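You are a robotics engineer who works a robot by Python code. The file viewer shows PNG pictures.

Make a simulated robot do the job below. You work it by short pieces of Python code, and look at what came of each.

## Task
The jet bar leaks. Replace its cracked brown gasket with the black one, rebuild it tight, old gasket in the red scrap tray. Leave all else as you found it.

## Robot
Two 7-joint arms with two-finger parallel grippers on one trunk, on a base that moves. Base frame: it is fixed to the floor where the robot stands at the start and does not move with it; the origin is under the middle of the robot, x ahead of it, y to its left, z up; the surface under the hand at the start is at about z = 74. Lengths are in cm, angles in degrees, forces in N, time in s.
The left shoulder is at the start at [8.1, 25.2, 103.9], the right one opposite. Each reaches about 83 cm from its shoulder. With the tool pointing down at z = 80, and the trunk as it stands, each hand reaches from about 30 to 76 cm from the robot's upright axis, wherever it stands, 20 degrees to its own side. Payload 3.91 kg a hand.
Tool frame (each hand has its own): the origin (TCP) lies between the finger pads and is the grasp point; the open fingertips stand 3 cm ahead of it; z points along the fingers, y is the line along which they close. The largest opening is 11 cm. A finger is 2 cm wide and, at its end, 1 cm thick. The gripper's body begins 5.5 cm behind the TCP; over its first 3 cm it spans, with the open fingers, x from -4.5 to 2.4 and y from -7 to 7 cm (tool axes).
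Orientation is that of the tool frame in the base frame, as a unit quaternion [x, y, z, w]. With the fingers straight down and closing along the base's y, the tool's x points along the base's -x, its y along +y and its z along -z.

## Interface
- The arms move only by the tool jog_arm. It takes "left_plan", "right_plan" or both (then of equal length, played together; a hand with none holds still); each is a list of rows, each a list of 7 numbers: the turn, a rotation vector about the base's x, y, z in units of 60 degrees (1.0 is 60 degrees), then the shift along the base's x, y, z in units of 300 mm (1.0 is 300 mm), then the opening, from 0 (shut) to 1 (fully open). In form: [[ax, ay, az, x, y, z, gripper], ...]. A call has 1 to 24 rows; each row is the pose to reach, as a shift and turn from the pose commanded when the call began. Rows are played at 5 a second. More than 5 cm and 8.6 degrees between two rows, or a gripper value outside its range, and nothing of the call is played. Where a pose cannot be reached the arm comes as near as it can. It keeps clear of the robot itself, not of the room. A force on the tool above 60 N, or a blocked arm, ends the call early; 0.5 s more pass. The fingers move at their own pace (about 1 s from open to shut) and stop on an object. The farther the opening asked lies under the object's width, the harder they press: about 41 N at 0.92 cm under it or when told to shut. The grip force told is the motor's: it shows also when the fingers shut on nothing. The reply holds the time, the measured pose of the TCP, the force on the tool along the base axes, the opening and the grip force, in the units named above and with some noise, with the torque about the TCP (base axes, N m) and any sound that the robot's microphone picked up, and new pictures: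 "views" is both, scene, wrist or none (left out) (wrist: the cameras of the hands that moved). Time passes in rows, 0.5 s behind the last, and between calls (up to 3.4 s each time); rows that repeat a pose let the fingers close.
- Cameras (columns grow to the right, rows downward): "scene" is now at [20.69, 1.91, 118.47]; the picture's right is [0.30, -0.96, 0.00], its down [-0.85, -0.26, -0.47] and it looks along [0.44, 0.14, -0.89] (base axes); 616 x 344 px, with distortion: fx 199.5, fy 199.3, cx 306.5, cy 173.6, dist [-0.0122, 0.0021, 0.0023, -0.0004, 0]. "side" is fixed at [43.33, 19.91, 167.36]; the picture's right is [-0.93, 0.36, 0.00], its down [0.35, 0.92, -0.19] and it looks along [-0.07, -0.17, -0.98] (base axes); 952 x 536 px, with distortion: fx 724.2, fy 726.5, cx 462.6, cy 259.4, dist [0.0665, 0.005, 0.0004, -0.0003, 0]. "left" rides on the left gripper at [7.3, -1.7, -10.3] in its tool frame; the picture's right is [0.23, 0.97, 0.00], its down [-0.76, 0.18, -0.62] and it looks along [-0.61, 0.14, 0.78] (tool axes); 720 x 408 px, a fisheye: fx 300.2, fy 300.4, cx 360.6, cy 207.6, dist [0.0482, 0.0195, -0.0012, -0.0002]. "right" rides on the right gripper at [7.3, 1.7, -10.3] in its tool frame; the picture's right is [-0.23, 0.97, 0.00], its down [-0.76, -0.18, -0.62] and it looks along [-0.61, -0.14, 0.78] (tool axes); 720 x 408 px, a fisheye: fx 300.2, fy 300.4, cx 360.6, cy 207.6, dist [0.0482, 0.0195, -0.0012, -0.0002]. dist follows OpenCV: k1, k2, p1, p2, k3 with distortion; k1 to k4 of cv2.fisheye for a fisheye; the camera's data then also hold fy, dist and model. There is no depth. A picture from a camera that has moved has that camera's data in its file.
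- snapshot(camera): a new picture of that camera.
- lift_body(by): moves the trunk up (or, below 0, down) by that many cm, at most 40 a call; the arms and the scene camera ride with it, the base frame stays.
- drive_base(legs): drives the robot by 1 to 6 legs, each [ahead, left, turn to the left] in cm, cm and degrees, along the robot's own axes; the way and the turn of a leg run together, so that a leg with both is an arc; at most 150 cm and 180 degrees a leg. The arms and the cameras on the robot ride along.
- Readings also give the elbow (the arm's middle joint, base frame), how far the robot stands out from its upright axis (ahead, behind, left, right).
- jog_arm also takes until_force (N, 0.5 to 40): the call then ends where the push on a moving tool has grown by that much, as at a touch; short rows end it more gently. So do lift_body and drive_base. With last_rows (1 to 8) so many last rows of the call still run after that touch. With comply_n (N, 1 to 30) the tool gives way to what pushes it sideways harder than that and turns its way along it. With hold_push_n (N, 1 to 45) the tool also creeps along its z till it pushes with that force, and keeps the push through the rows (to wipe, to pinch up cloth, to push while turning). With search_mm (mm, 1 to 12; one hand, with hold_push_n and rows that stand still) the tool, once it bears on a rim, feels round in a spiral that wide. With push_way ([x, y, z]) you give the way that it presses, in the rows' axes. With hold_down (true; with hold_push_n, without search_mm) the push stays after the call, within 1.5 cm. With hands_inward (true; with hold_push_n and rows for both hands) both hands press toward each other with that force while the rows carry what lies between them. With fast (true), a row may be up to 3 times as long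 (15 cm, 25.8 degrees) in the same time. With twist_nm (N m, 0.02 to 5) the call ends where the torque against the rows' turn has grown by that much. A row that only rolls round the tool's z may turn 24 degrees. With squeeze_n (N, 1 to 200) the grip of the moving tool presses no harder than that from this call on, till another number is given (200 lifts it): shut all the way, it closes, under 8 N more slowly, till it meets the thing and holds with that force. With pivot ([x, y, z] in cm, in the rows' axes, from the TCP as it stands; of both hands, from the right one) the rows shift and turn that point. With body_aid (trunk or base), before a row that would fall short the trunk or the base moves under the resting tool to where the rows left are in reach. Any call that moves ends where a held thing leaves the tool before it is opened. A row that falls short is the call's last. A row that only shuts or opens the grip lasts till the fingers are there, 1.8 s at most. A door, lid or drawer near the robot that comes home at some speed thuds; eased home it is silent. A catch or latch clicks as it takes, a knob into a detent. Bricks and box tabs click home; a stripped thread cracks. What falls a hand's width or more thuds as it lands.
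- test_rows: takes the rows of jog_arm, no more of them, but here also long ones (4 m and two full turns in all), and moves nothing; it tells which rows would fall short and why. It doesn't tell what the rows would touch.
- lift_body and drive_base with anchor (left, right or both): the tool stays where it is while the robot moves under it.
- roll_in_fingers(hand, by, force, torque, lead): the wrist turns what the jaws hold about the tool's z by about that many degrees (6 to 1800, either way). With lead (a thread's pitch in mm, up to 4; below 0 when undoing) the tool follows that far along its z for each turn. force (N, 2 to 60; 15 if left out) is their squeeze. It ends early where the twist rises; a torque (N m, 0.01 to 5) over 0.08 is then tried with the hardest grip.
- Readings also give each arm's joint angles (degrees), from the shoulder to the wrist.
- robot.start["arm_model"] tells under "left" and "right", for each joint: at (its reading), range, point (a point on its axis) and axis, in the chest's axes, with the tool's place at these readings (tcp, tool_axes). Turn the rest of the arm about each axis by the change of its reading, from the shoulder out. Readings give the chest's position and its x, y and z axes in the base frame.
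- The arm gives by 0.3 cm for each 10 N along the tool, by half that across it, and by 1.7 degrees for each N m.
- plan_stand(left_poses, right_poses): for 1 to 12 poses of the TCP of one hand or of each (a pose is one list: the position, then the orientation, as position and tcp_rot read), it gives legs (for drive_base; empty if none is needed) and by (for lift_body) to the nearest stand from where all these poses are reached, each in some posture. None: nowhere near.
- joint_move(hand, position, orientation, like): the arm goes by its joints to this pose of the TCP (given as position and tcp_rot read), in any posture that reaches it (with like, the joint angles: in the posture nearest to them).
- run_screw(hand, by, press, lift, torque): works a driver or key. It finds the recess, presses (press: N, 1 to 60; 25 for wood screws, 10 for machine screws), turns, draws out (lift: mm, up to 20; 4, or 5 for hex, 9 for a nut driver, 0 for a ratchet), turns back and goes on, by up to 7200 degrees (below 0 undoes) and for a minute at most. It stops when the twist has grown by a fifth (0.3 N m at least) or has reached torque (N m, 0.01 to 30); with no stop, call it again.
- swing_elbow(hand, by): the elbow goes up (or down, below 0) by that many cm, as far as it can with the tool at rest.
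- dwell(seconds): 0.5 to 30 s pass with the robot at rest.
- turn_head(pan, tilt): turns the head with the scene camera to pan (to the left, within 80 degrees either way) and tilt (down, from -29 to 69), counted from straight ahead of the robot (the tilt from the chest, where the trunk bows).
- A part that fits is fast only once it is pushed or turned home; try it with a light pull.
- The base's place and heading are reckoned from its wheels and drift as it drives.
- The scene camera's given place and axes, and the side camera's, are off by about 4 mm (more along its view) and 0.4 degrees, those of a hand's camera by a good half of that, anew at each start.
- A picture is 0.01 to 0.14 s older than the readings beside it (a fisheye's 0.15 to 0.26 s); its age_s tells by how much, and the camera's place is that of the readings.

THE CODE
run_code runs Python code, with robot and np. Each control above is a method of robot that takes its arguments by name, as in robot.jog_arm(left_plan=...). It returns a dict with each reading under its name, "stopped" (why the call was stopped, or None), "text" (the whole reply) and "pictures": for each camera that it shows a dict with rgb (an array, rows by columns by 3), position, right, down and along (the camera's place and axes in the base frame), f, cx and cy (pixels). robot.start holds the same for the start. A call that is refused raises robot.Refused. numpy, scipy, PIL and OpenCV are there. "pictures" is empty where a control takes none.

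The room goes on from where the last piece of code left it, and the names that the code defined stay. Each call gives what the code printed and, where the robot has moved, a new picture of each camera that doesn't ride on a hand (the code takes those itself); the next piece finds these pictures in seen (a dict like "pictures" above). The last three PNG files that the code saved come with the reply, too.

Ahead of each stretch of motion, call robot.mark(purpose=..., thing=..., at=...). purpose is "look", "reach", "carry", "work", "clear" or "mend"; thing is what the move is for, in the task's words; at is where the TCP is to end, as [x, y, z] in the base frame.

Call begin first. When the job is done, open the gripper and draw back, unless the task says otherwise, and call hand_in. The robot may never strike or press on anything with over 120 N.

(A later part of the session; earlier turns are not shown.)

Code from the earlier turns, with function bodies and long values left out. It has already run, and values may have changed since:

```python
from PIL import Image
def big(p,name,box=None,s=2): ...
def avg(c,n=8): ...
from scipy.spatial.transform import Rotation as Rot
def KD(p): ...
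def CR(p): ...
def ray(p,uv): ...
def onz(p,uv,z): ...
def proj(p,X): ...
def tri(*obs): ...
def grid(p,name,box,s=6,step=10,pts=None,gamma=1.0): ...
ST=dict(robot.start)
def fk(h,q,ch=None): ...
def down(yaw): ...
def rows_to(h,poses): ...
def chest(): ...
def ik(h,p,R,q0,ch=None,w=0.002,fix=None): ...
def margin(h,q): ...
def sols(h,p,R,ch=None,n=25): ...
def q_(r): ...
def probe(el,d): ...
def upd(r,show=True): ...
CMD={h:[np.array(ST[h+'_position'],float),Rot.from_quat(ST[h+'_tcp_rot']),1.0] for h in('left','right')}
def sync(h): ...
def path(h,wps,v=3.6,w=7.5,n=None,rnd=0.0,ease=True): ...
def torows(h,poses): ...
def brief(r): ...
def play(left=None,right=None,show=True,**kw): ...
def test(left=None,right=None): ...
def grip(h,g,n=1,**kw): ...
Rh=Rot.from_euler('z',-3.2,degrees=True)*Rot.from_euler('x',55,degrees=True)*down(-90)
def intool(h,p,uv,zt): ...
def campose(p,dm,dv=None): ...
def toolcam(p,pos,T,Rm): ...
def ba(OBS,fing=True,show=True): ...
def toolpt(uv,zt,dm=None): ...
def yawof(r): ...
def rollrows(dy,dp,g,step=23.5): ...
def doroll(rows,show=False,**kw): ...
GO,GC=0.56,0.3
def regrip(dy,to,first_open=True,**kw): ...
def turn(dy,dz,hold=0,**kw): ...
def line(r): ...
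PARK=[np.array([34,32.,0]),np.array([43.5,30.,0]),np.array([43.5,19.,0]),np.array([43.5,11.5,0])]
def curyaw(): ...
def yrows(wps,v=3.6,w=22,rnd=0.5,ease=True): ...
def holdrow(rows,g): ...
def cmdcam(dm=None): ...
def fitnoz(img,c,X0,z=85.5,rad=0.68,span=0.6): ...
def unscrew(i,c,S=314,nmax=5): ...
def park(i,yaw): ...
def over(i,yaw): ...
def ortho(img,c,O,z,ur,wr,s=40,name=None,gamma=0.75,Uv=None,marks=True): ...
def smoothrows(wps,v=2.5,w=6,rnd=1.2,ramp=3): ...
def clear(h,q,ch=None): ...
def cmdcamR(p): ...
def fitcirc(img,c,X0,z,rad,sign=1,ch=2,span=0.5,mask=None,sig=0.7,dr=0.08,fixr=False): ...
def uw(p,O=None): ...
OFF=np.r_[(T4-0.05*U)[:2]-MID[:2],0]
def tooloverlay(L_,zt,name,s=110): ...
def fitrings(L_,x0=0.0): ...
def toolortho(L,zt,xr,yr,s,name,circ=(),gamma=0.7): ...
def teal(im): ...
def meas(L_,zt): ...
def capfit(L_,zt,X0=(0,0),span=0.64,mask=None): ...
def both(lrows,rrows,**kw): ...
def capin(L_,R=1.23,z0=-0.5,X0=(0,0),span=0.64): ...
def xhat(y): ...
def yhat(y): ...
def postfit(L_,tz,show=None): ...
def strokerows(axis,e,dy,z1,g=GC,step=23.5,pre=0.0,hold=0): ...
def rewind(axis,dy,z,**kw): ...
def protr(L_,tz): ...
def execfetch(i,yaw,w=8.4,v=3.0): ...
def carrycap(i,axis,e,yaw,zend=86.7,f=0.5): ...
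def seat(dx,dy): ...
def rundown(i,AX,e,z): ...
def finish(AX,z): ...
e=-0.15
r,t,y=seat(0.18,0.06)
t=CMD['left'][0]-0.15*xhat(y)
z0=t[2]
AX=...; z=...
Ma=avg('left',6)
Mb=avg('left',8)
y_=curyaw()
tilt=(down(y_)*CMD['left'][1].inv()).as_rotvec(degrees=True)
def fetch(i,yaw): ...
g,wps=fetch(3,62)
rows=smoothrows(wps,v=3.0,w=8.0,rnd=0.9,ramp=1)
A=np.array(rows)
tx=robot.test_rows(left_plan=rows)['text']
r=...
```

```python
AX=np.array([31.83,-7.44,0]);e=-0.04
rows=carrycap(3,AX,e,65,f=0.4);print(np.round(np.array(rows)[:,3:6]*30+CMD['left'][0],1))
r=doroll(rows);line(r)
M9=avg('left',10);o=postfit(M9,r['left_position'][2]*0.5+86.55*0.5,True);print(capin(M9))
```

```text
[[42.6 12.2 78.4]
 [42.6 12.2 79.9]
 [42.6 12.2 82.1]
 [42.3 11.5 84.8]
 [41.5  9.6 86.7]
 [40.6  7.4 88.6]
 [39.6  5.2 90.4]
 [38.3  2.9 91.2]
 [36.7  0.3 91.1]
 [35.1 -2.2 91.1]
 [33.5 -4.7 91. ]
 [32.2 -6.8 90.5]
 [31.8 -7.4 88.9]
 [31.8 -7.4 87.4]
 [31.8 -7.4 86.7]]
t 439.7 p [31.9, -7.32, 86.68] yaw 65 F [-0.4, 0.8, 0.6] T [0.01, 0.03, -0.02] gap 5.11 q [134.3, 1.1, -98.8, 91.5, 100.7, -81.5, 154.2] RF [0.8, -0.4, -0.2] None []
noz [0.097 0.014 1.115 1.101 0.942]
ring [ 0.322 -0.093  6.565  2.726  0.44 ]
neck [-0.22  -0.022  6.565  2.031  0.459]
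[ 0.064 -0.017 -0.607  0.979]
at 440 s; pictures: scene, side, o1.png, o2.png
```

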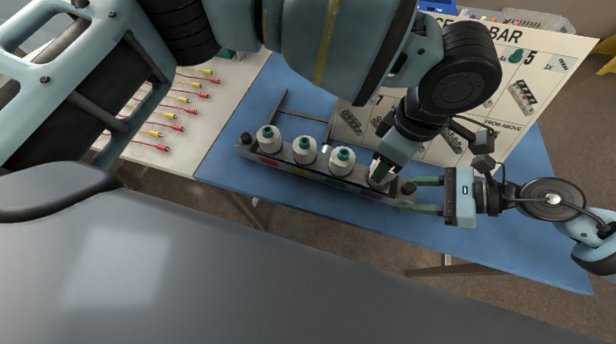

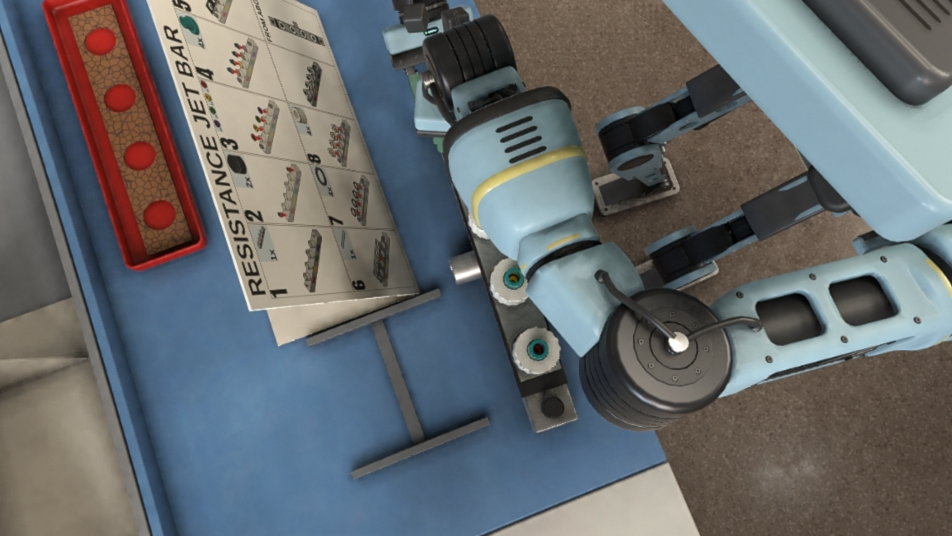

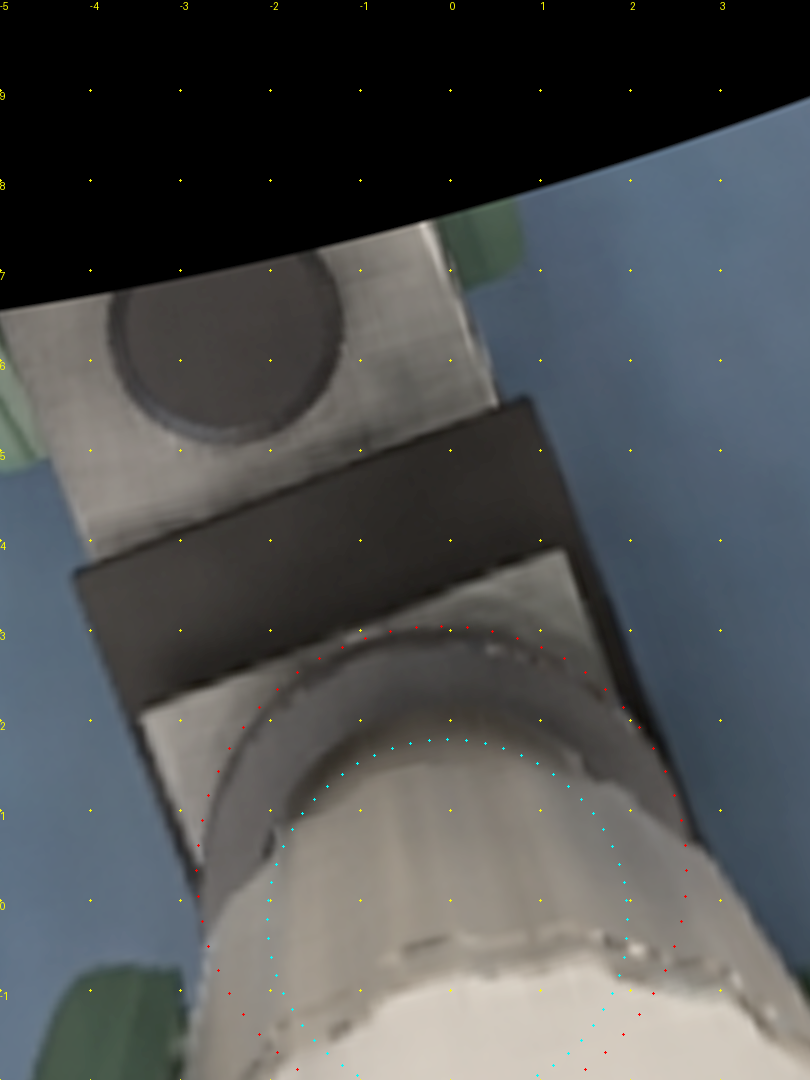

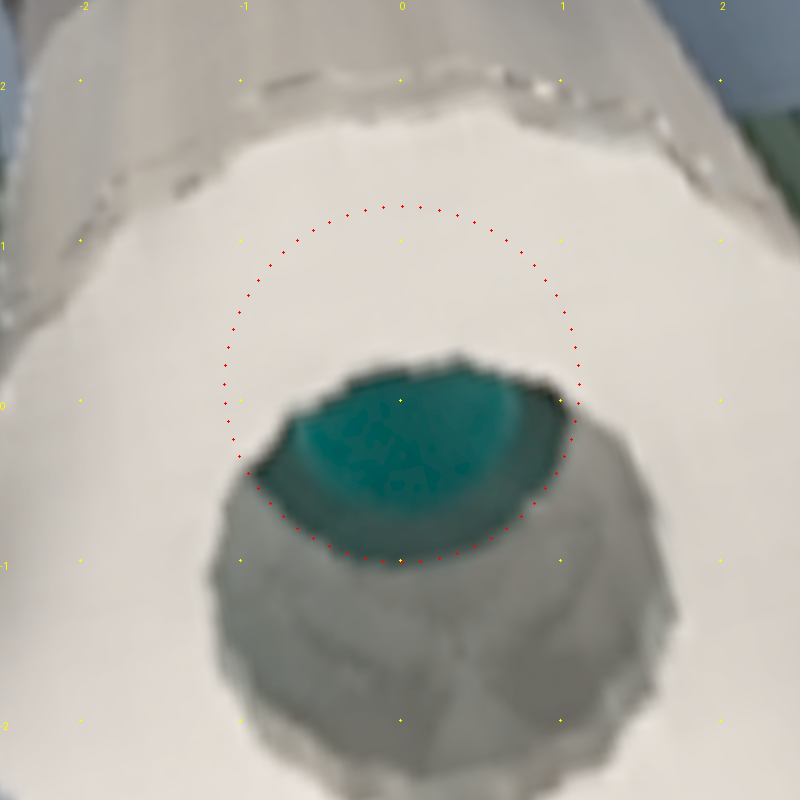

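```python
r,t,y=seat(0.0,0.0);line(r)
if r['stopped'] and 84.3<r['left_position'][2]<84.85:
    AX=t-e*xhat(y);AX[2]=0
    ok,AX,z=rundown(3,AX,e,min(CMD['left'][0][2],84.68));print(ok,AX,z)
Ma=avg('left',6);big(Ma,'M1.png',box=(200,0,520,290),s=3);print(*protr(Ma,ST['left_position'][2]))
```

```text
t=441.8 stopped=stopped in row 8 (left hand): the force on the tool changed by as much as was asked; the commanded pose now lies on the row's line, as far along as the tool got
left p=[31.75, -7.33, 84.61] yaw=65.3 z=[0.001, 0.006, -1.0] F=[-0.8, 0.4, 0.3] T=[-0.05, -0.05, -0.03] gap=5.11 grip=41.1 q=[132.4, 0.8, -100.1, 91.6, 98.6, -80.0, 154.7]
right p=[31.35, -16.46, 77.95] yaw=-93.1 z=[0.043, 0.819, -0.572] F=[-0.8, 1.6, 0.8] T=[-0.17, -0.07, -0.23] gap=5.39 grip=40.8 q=[98.8, 65.2, -88.3, 116.6, -59.9, 36.8, -63.2]
left joints allow a turn about the tool's z of: [320.0, -20.0]
stopped in row 8 (left hand): the force on the tool changed by as much as was asked; the commanded pose now lies on the row's line, as far along as the tool got
t 441.8 p [31.75, -7.33, 84.61] yaw 65 F [-0.8, 0.4, 0.3] T [-0.05, -0.05, -0.03] gap 5.11 q [132.4, 0.8, -100.1, 91.6, 98.6, -80.0, 154.7] RF [-0.8, 1.6, 0.8] stopped in row 8 (left hand): the force on the tool changed by as much as was asked; the commanded pose now lies on the row's line, as far along as the tool got []
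t 445.0 p [31.84, -7.32, 84.26] yaw 111 F [0.3, 0.6, -0.5] T [0.01, -0.02, 0.02] gap 5.11 q [125.2, 1.6, -93.2, 91.5, 91.8, -86.9, -158.8] RF [0.0, 0.3, -0.4] None []
t 449.2 p [31.84, -7.42, 84.31] yaw 65 F [1.5, -1.0, 0.8] T [-0.01, -0.03, 0.04] gap 5.08 q [131.2, 0.7, -99.9, 91.3, 97.7, -80.4, 154.9] RF [-1.5, 0.8, -0.3] None []
t 452.4 p [31.77, -7.41, 84.01] yaw 111 F [-0.3, -0.6, -0.5] T [0.02, 0.02, 0.05] gap 5.05 q [125.4, 1.5, -93.3, 91.3, 91.9, -86.9, -158.9] RF [-0.7, 1.7, -0.2] None []
t 456.5 p [31.9, -7.48, 84.09] yaw 66 F [-0.2, 0.1, -0.3] T [0.0, 0.02, 0.03] gap 5.1 q [130.7, 0.6, -99.6, 91.2, 97.3, -80.8, 155.0] RF [-1.7, 1.3, -0.2] None []
t 459.7 p [31.91, -7.45, 83.8] yaw 111 F [0.9, -0.7, 0.9] T [-0.16, 0.27, -0.05] gap 5.1 q [125.4, 1.4, -93.5, 91.3, 92.0, -86.6, -158.9] RF [-0.6, 1.0, 0.5] None []
True [31.834 -7.433  0.   ] 83.794
[-0.053  0.007 -1.7    1.098  0.998] [-0.162  0.005 -1.7    0.697  0.597] (np.float64(29.525792538363483), np.float64(1.375000000000001))
at 460 s; pictures: scene, side, M1.png
```

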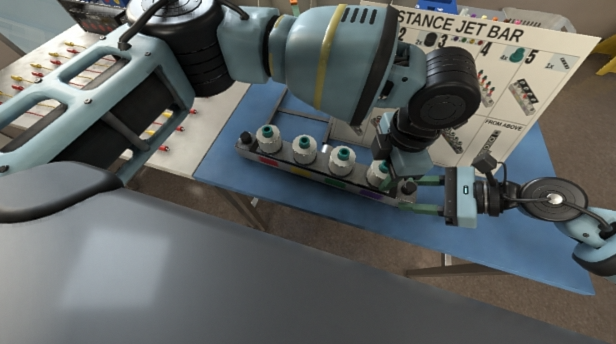

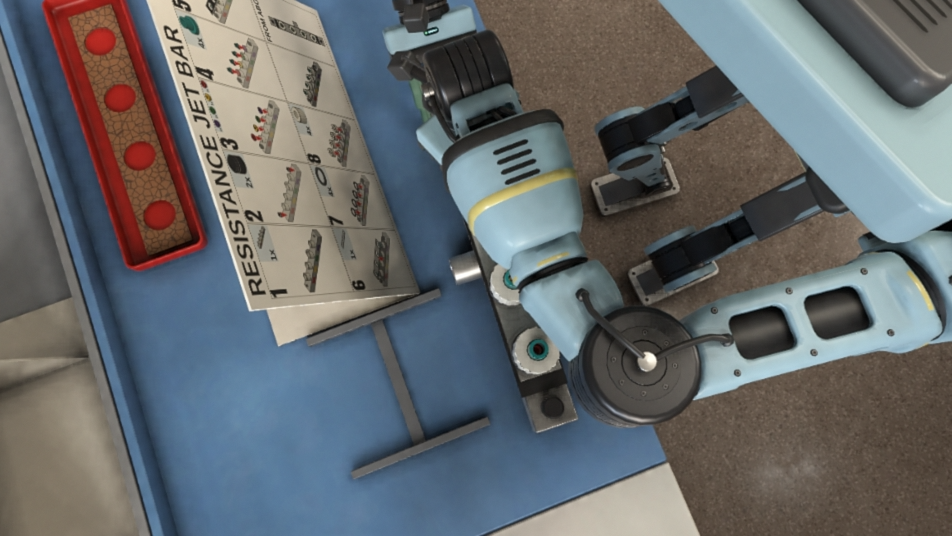

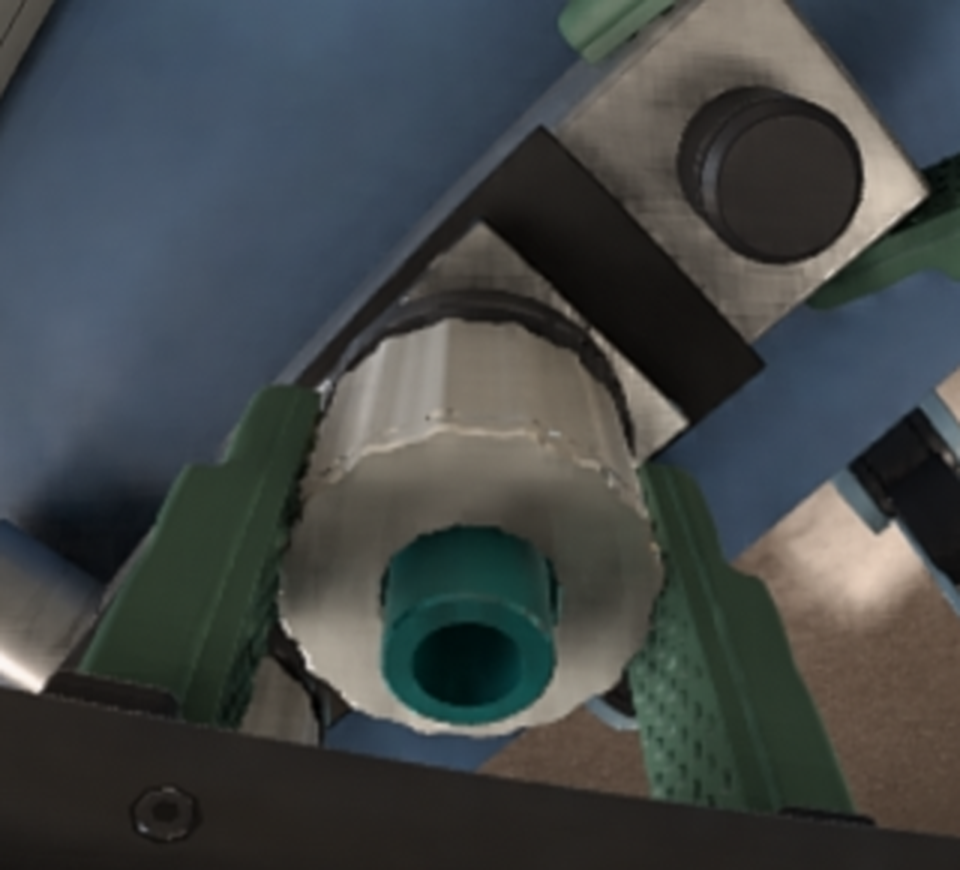

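```python
print(finish(AX,z))
Mc=avg('left',8);big(Mc,'M1.png',box=(200,0,520,290),s=3);print(*protr(Mc,ST['left_position'][2]));print(Rot.from_quat(ST['left_tcp_rot']).as_matrix()[:,2],curyaw())
```

```text
t 464.3 p [31.74, -7.35, 83.76] yaw 65 F [0.1, 0.3, -0.8] T [0.02, 0.01, 0.04] gap 5.14 q [130.6, 0.8, -99.4, 91.5, 96.8, -80.9, 154.8] RF [-1.6, 0.8, 0.2] None []
t 467.4 p [31.82, -7.38, 83.63] yaw -86 F [-0.2, -3.0, 0.1] T [0.05, -0.08, 0.0] gap 5.16 q [126.4, 1.5, -95.7, 91.7, 92.7, -84.1, 4.3] RF [-0.2, 2.1, 0.3] stopped in row 13 (left hand): the torque grew by the amount asked; the commanded pose is now the measured one []
seated after 150.70358823136453
t 469.2 p [31.8, -7.38, 83.63] yaw -93 F [-0.9, -3.1, -0.3] T [0.12, -0.1, 0.09] gap 5.12 q [125.9, 1.5, -95.2, 91.6, 92.3, -84.5, -3.3] RF [-1.1, 1.3, 0.0] stopped in row 6 (left hand): the torque grew by the amount asked; the commanded pose is now the measured one []
nip 7.698794390170818
True
[ 0.074  0.043 -1.87   1.132  0.995] [ 0.019  0.085 -1.87   0.693  0.547] (np.float64(62.82460046897261), np.float64(1.5600000000000012))
[ 0.001 -0.007 -1.   ] -93.40238262153534
at 469 s; pictures: scene, side, M1.png
```

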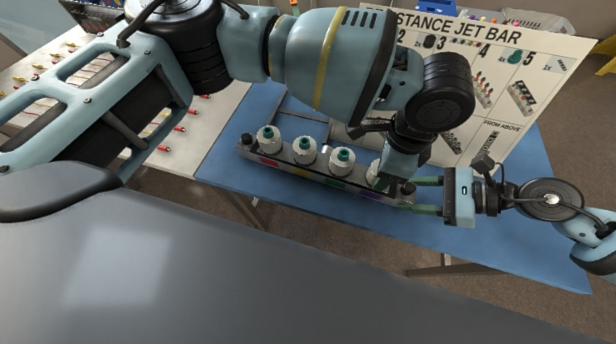

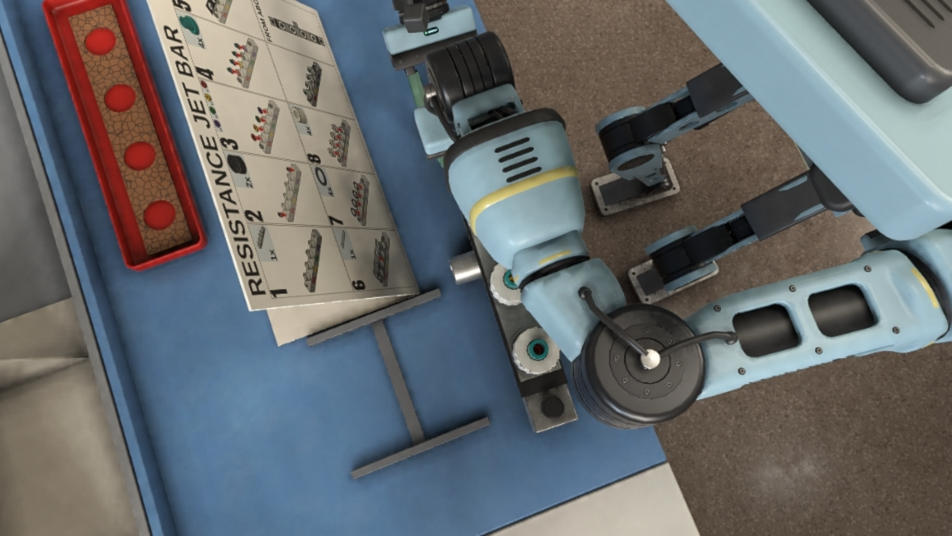

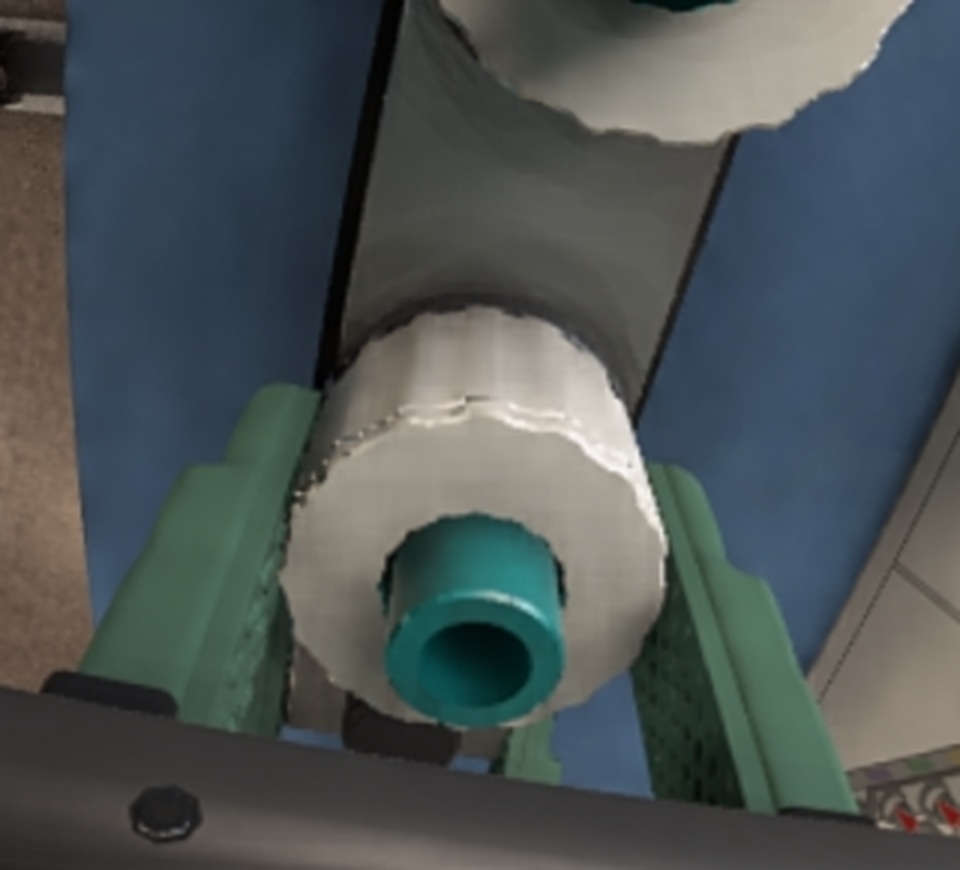

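```python
robot.mark(purpose='clear',thing='jet bar, rebuilt',at=[28,24,96])
r=both([[0,0,0,0,0,0,0.64]],[[0,0,0,0,0,0,0.64]],squeeze_n=200)
p=CMD['left'][0].copy()
lp=path('left',[([p[0],p[1],90.8],None,0.75),([30.5,4,94.5],None,0.9),([28,24,96],None,1.0)],v=3.0,rnd=0.8)
rp=path('right',[([30.66,-21.95,82.95],Rh,0.75),([29,-30,91],Rh,1.0)],n=len(lp),rnd=0.5)
lrows=torows('left',lp);rrows=torows('right',rp);print(len(lrows))
print(np.round([a[0] for a in lp],1)[:7])
tx=robot.test_rows(left_plan=lrows,right_plan=rrows)['text'];print(tx)
if 'every row is in reach' in tx:
    r=both(lrows,rrows);brief(r)
SF=avg('side',10);CF=avg('scene',10);LF=avg('left',8);RF=avg('right',8)
big(SF,'SF.png',s=1.6);grid(CF,'CF.png',(225,100,425,220),s=7,gamma=0.7);big(RF,'RF.png',s=2)
```

```text
15
[[31.8 -7.4 85.3]
 [31.8 -7.4 88.1]
 [31.7 -6.7 90.4]
 [31.5 -4.6 91.7]
 [31.2 -1.9 92.6]
 [30.9  0.7 93.4]
 [30.6  3.4 94.2]]
every row is in reach
t=473.2 stopped=None
left p=[28.17, 23.99, 96.0] yaw=-93.2 z=[-0.0, -0.008, -1.0] F=[-0.1, 0.3, 0.0] T=[0.01, 0.0, 0.02] gap=11.01 grip=0.1 q=[135.6, 57.0, -82.2, 126.3, 106.2, -99.8, -21.7]
right p=[29.19, -29.94, 90.96] yaw=-93.3 z=[0.047, 0.82, -0.57] F=[0.9, 0.4, -0.8] T=[0.0, 0.02, -0.02] gap=10.84 grip=0.0 q=[105.6, 86.6, -75.1, 116.5, -41.0, 62.1, -71.6]
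left joints allow a turn about the tool's z of: [150.0, -200.0]
right joints allow a turn about the tool's z of: [240.0, -100.0]
at 473 s; pictures: scene, side, SF.png, CF.png, RF.png
```

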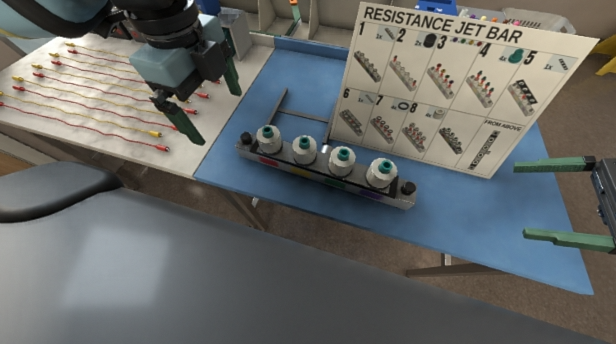

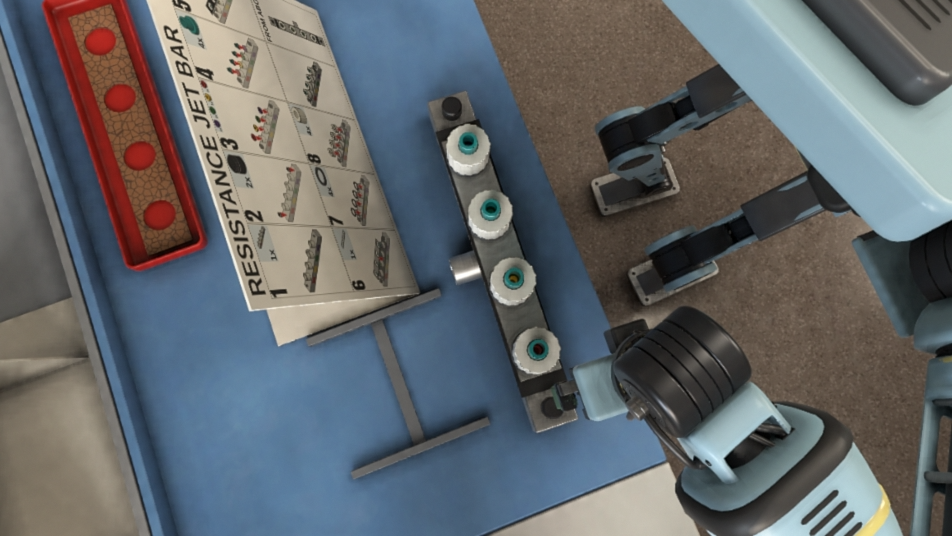

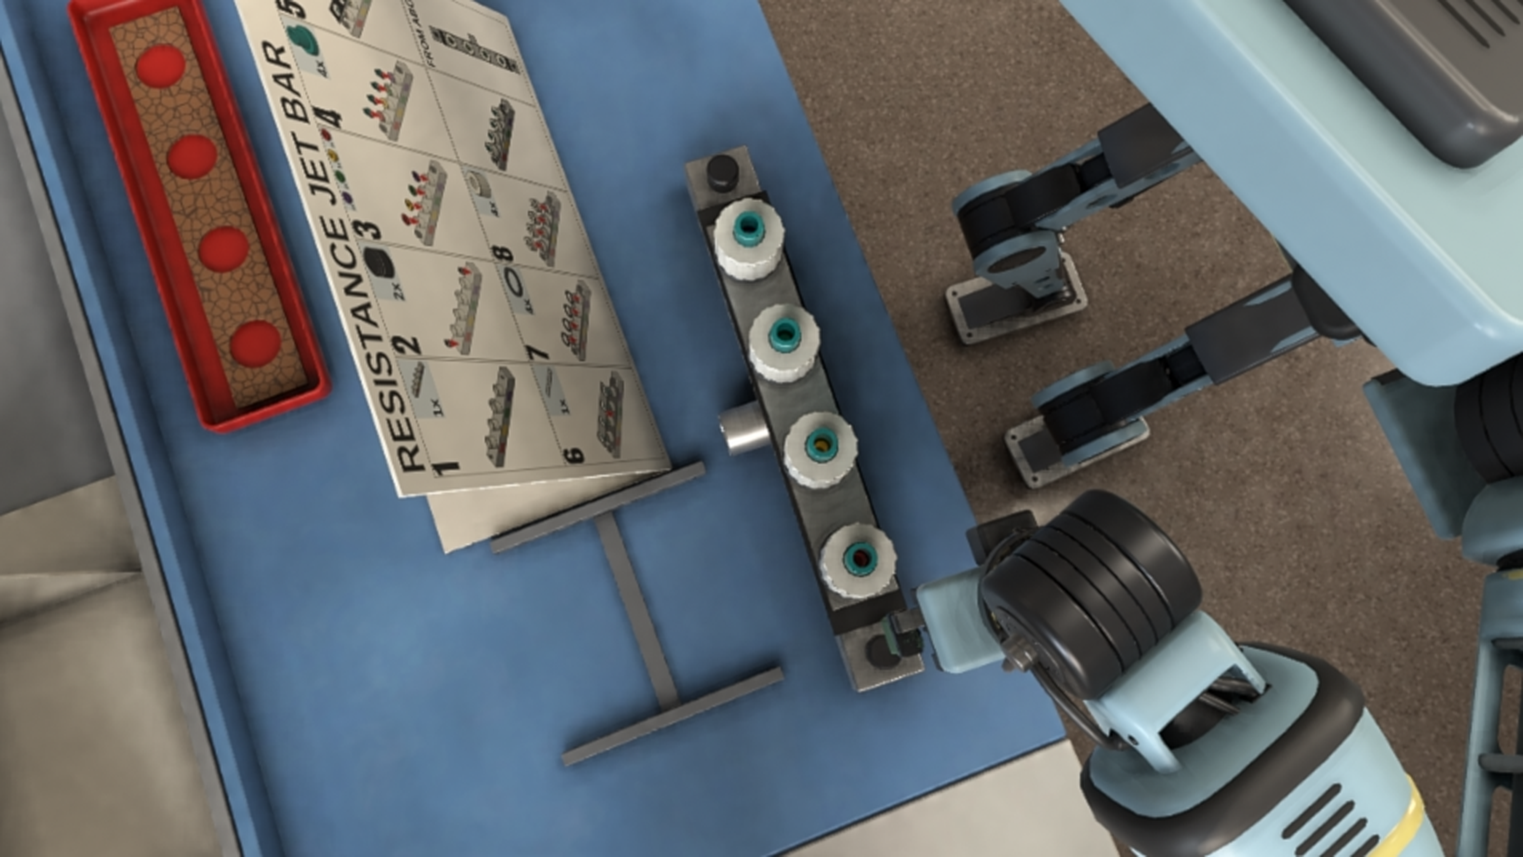

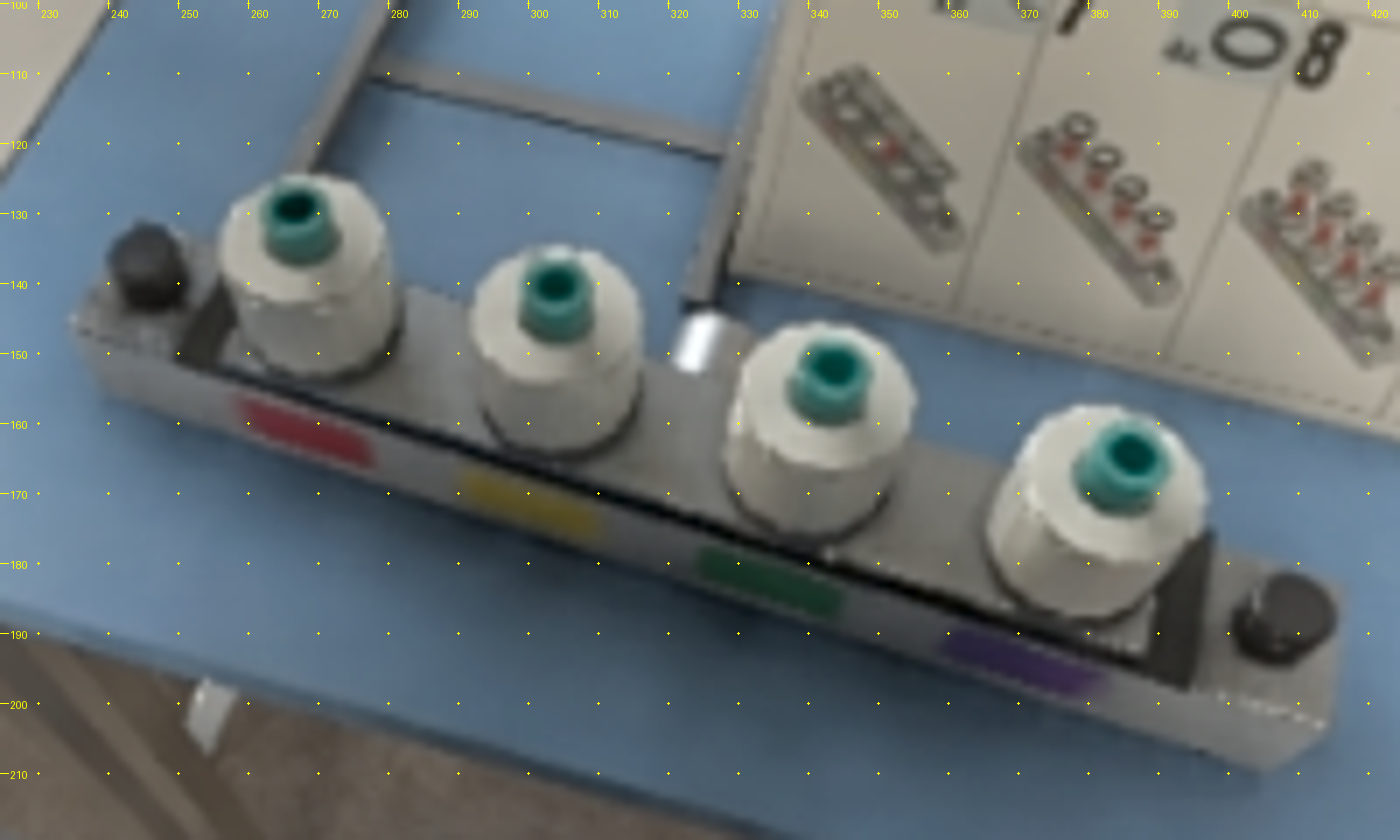

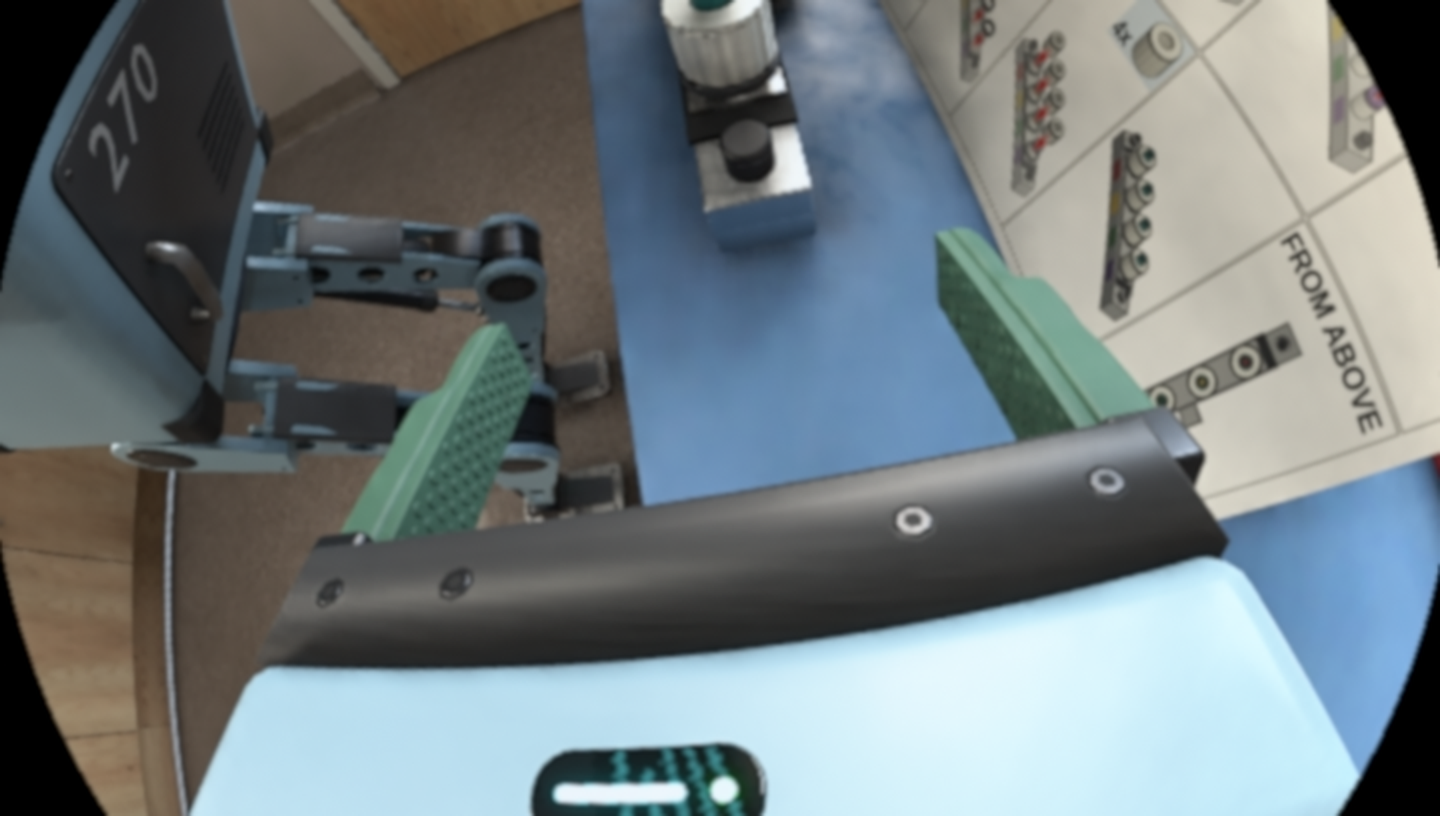

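```python
S_=robot.start['pictures']['side']
Image.fromarray(np.vstack([S_['rgb'],SF['rgb']])).resize((1428,1608),Image.LANCZOS).save('cmp.png')
```

```text
at 473 s; pictures: cmp.png
```

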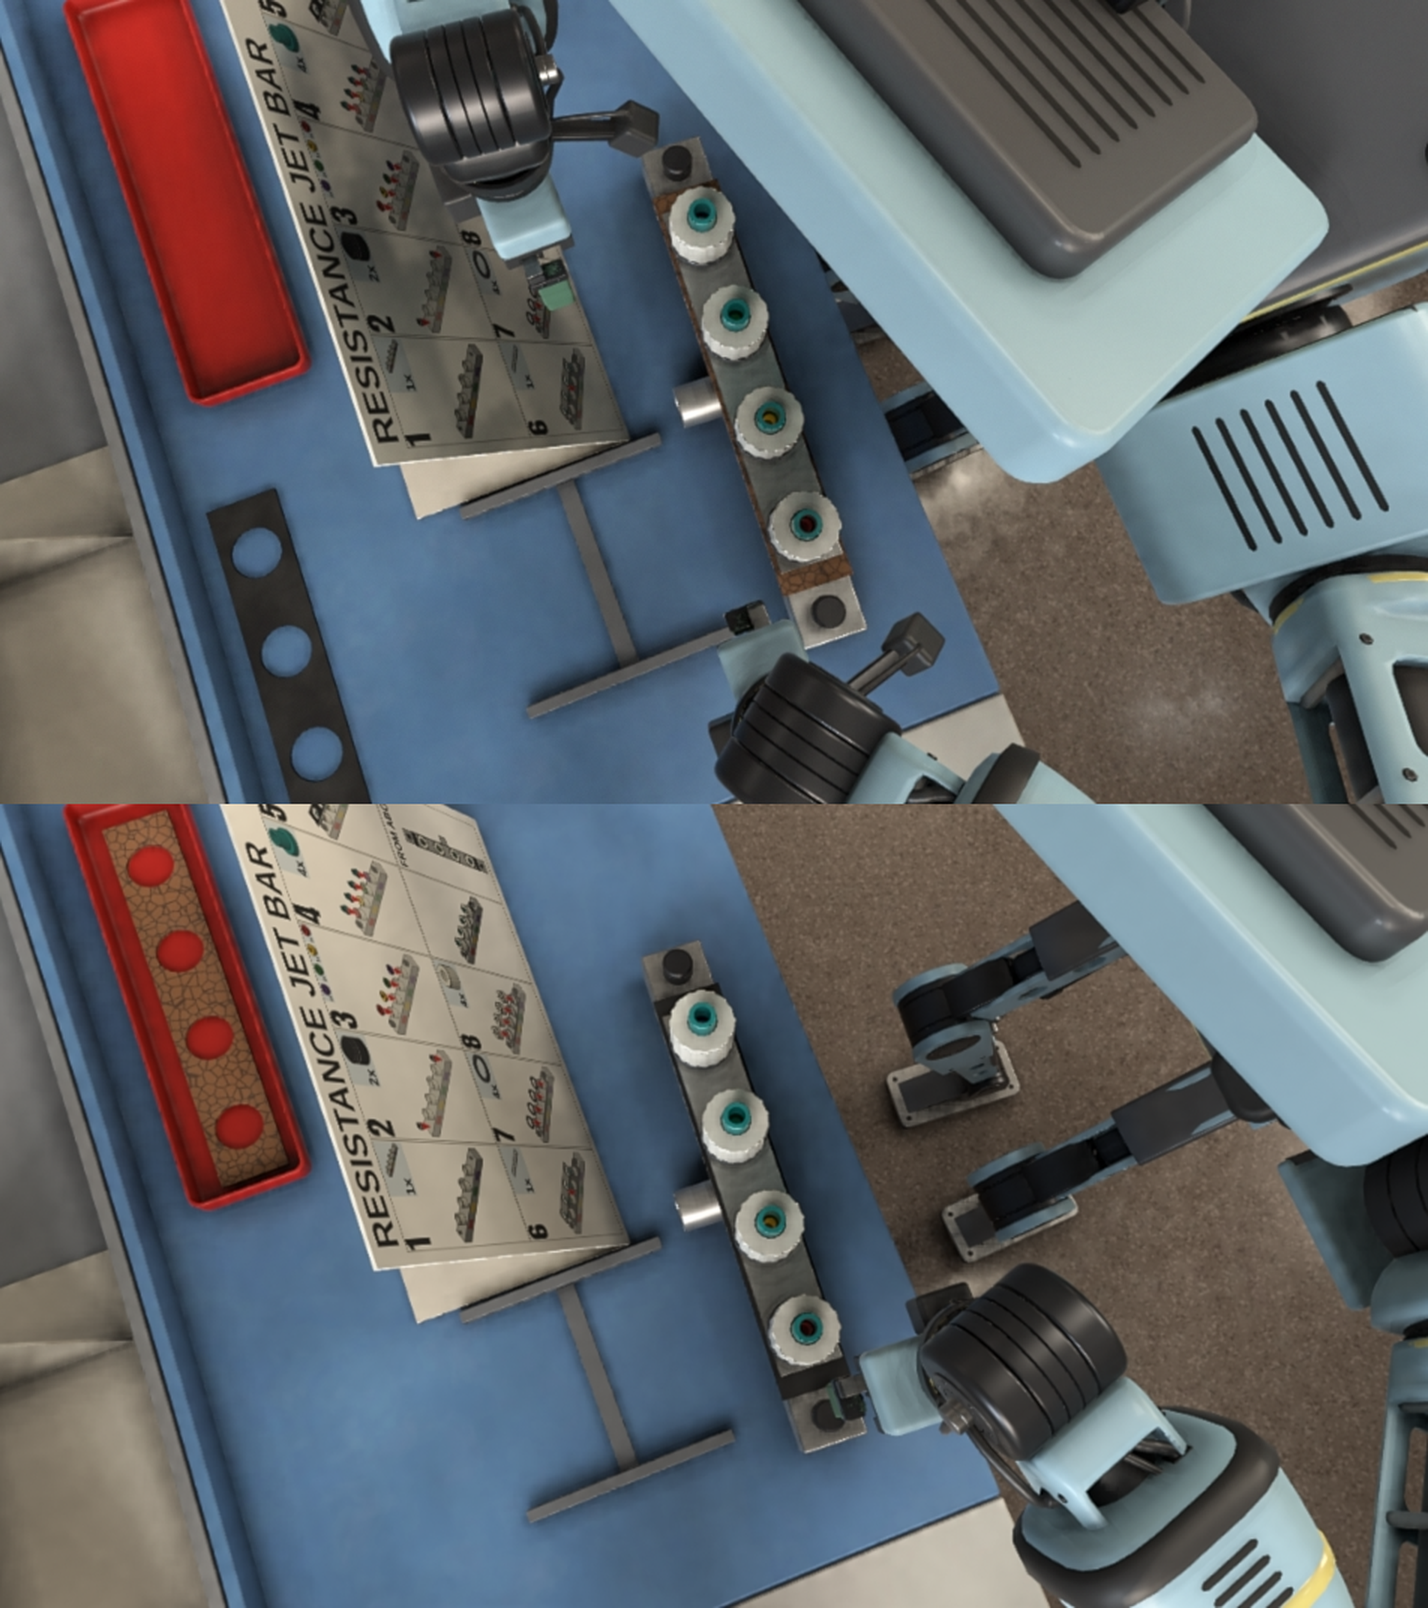

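Request:
hand_in()

```text
Handed in.
```

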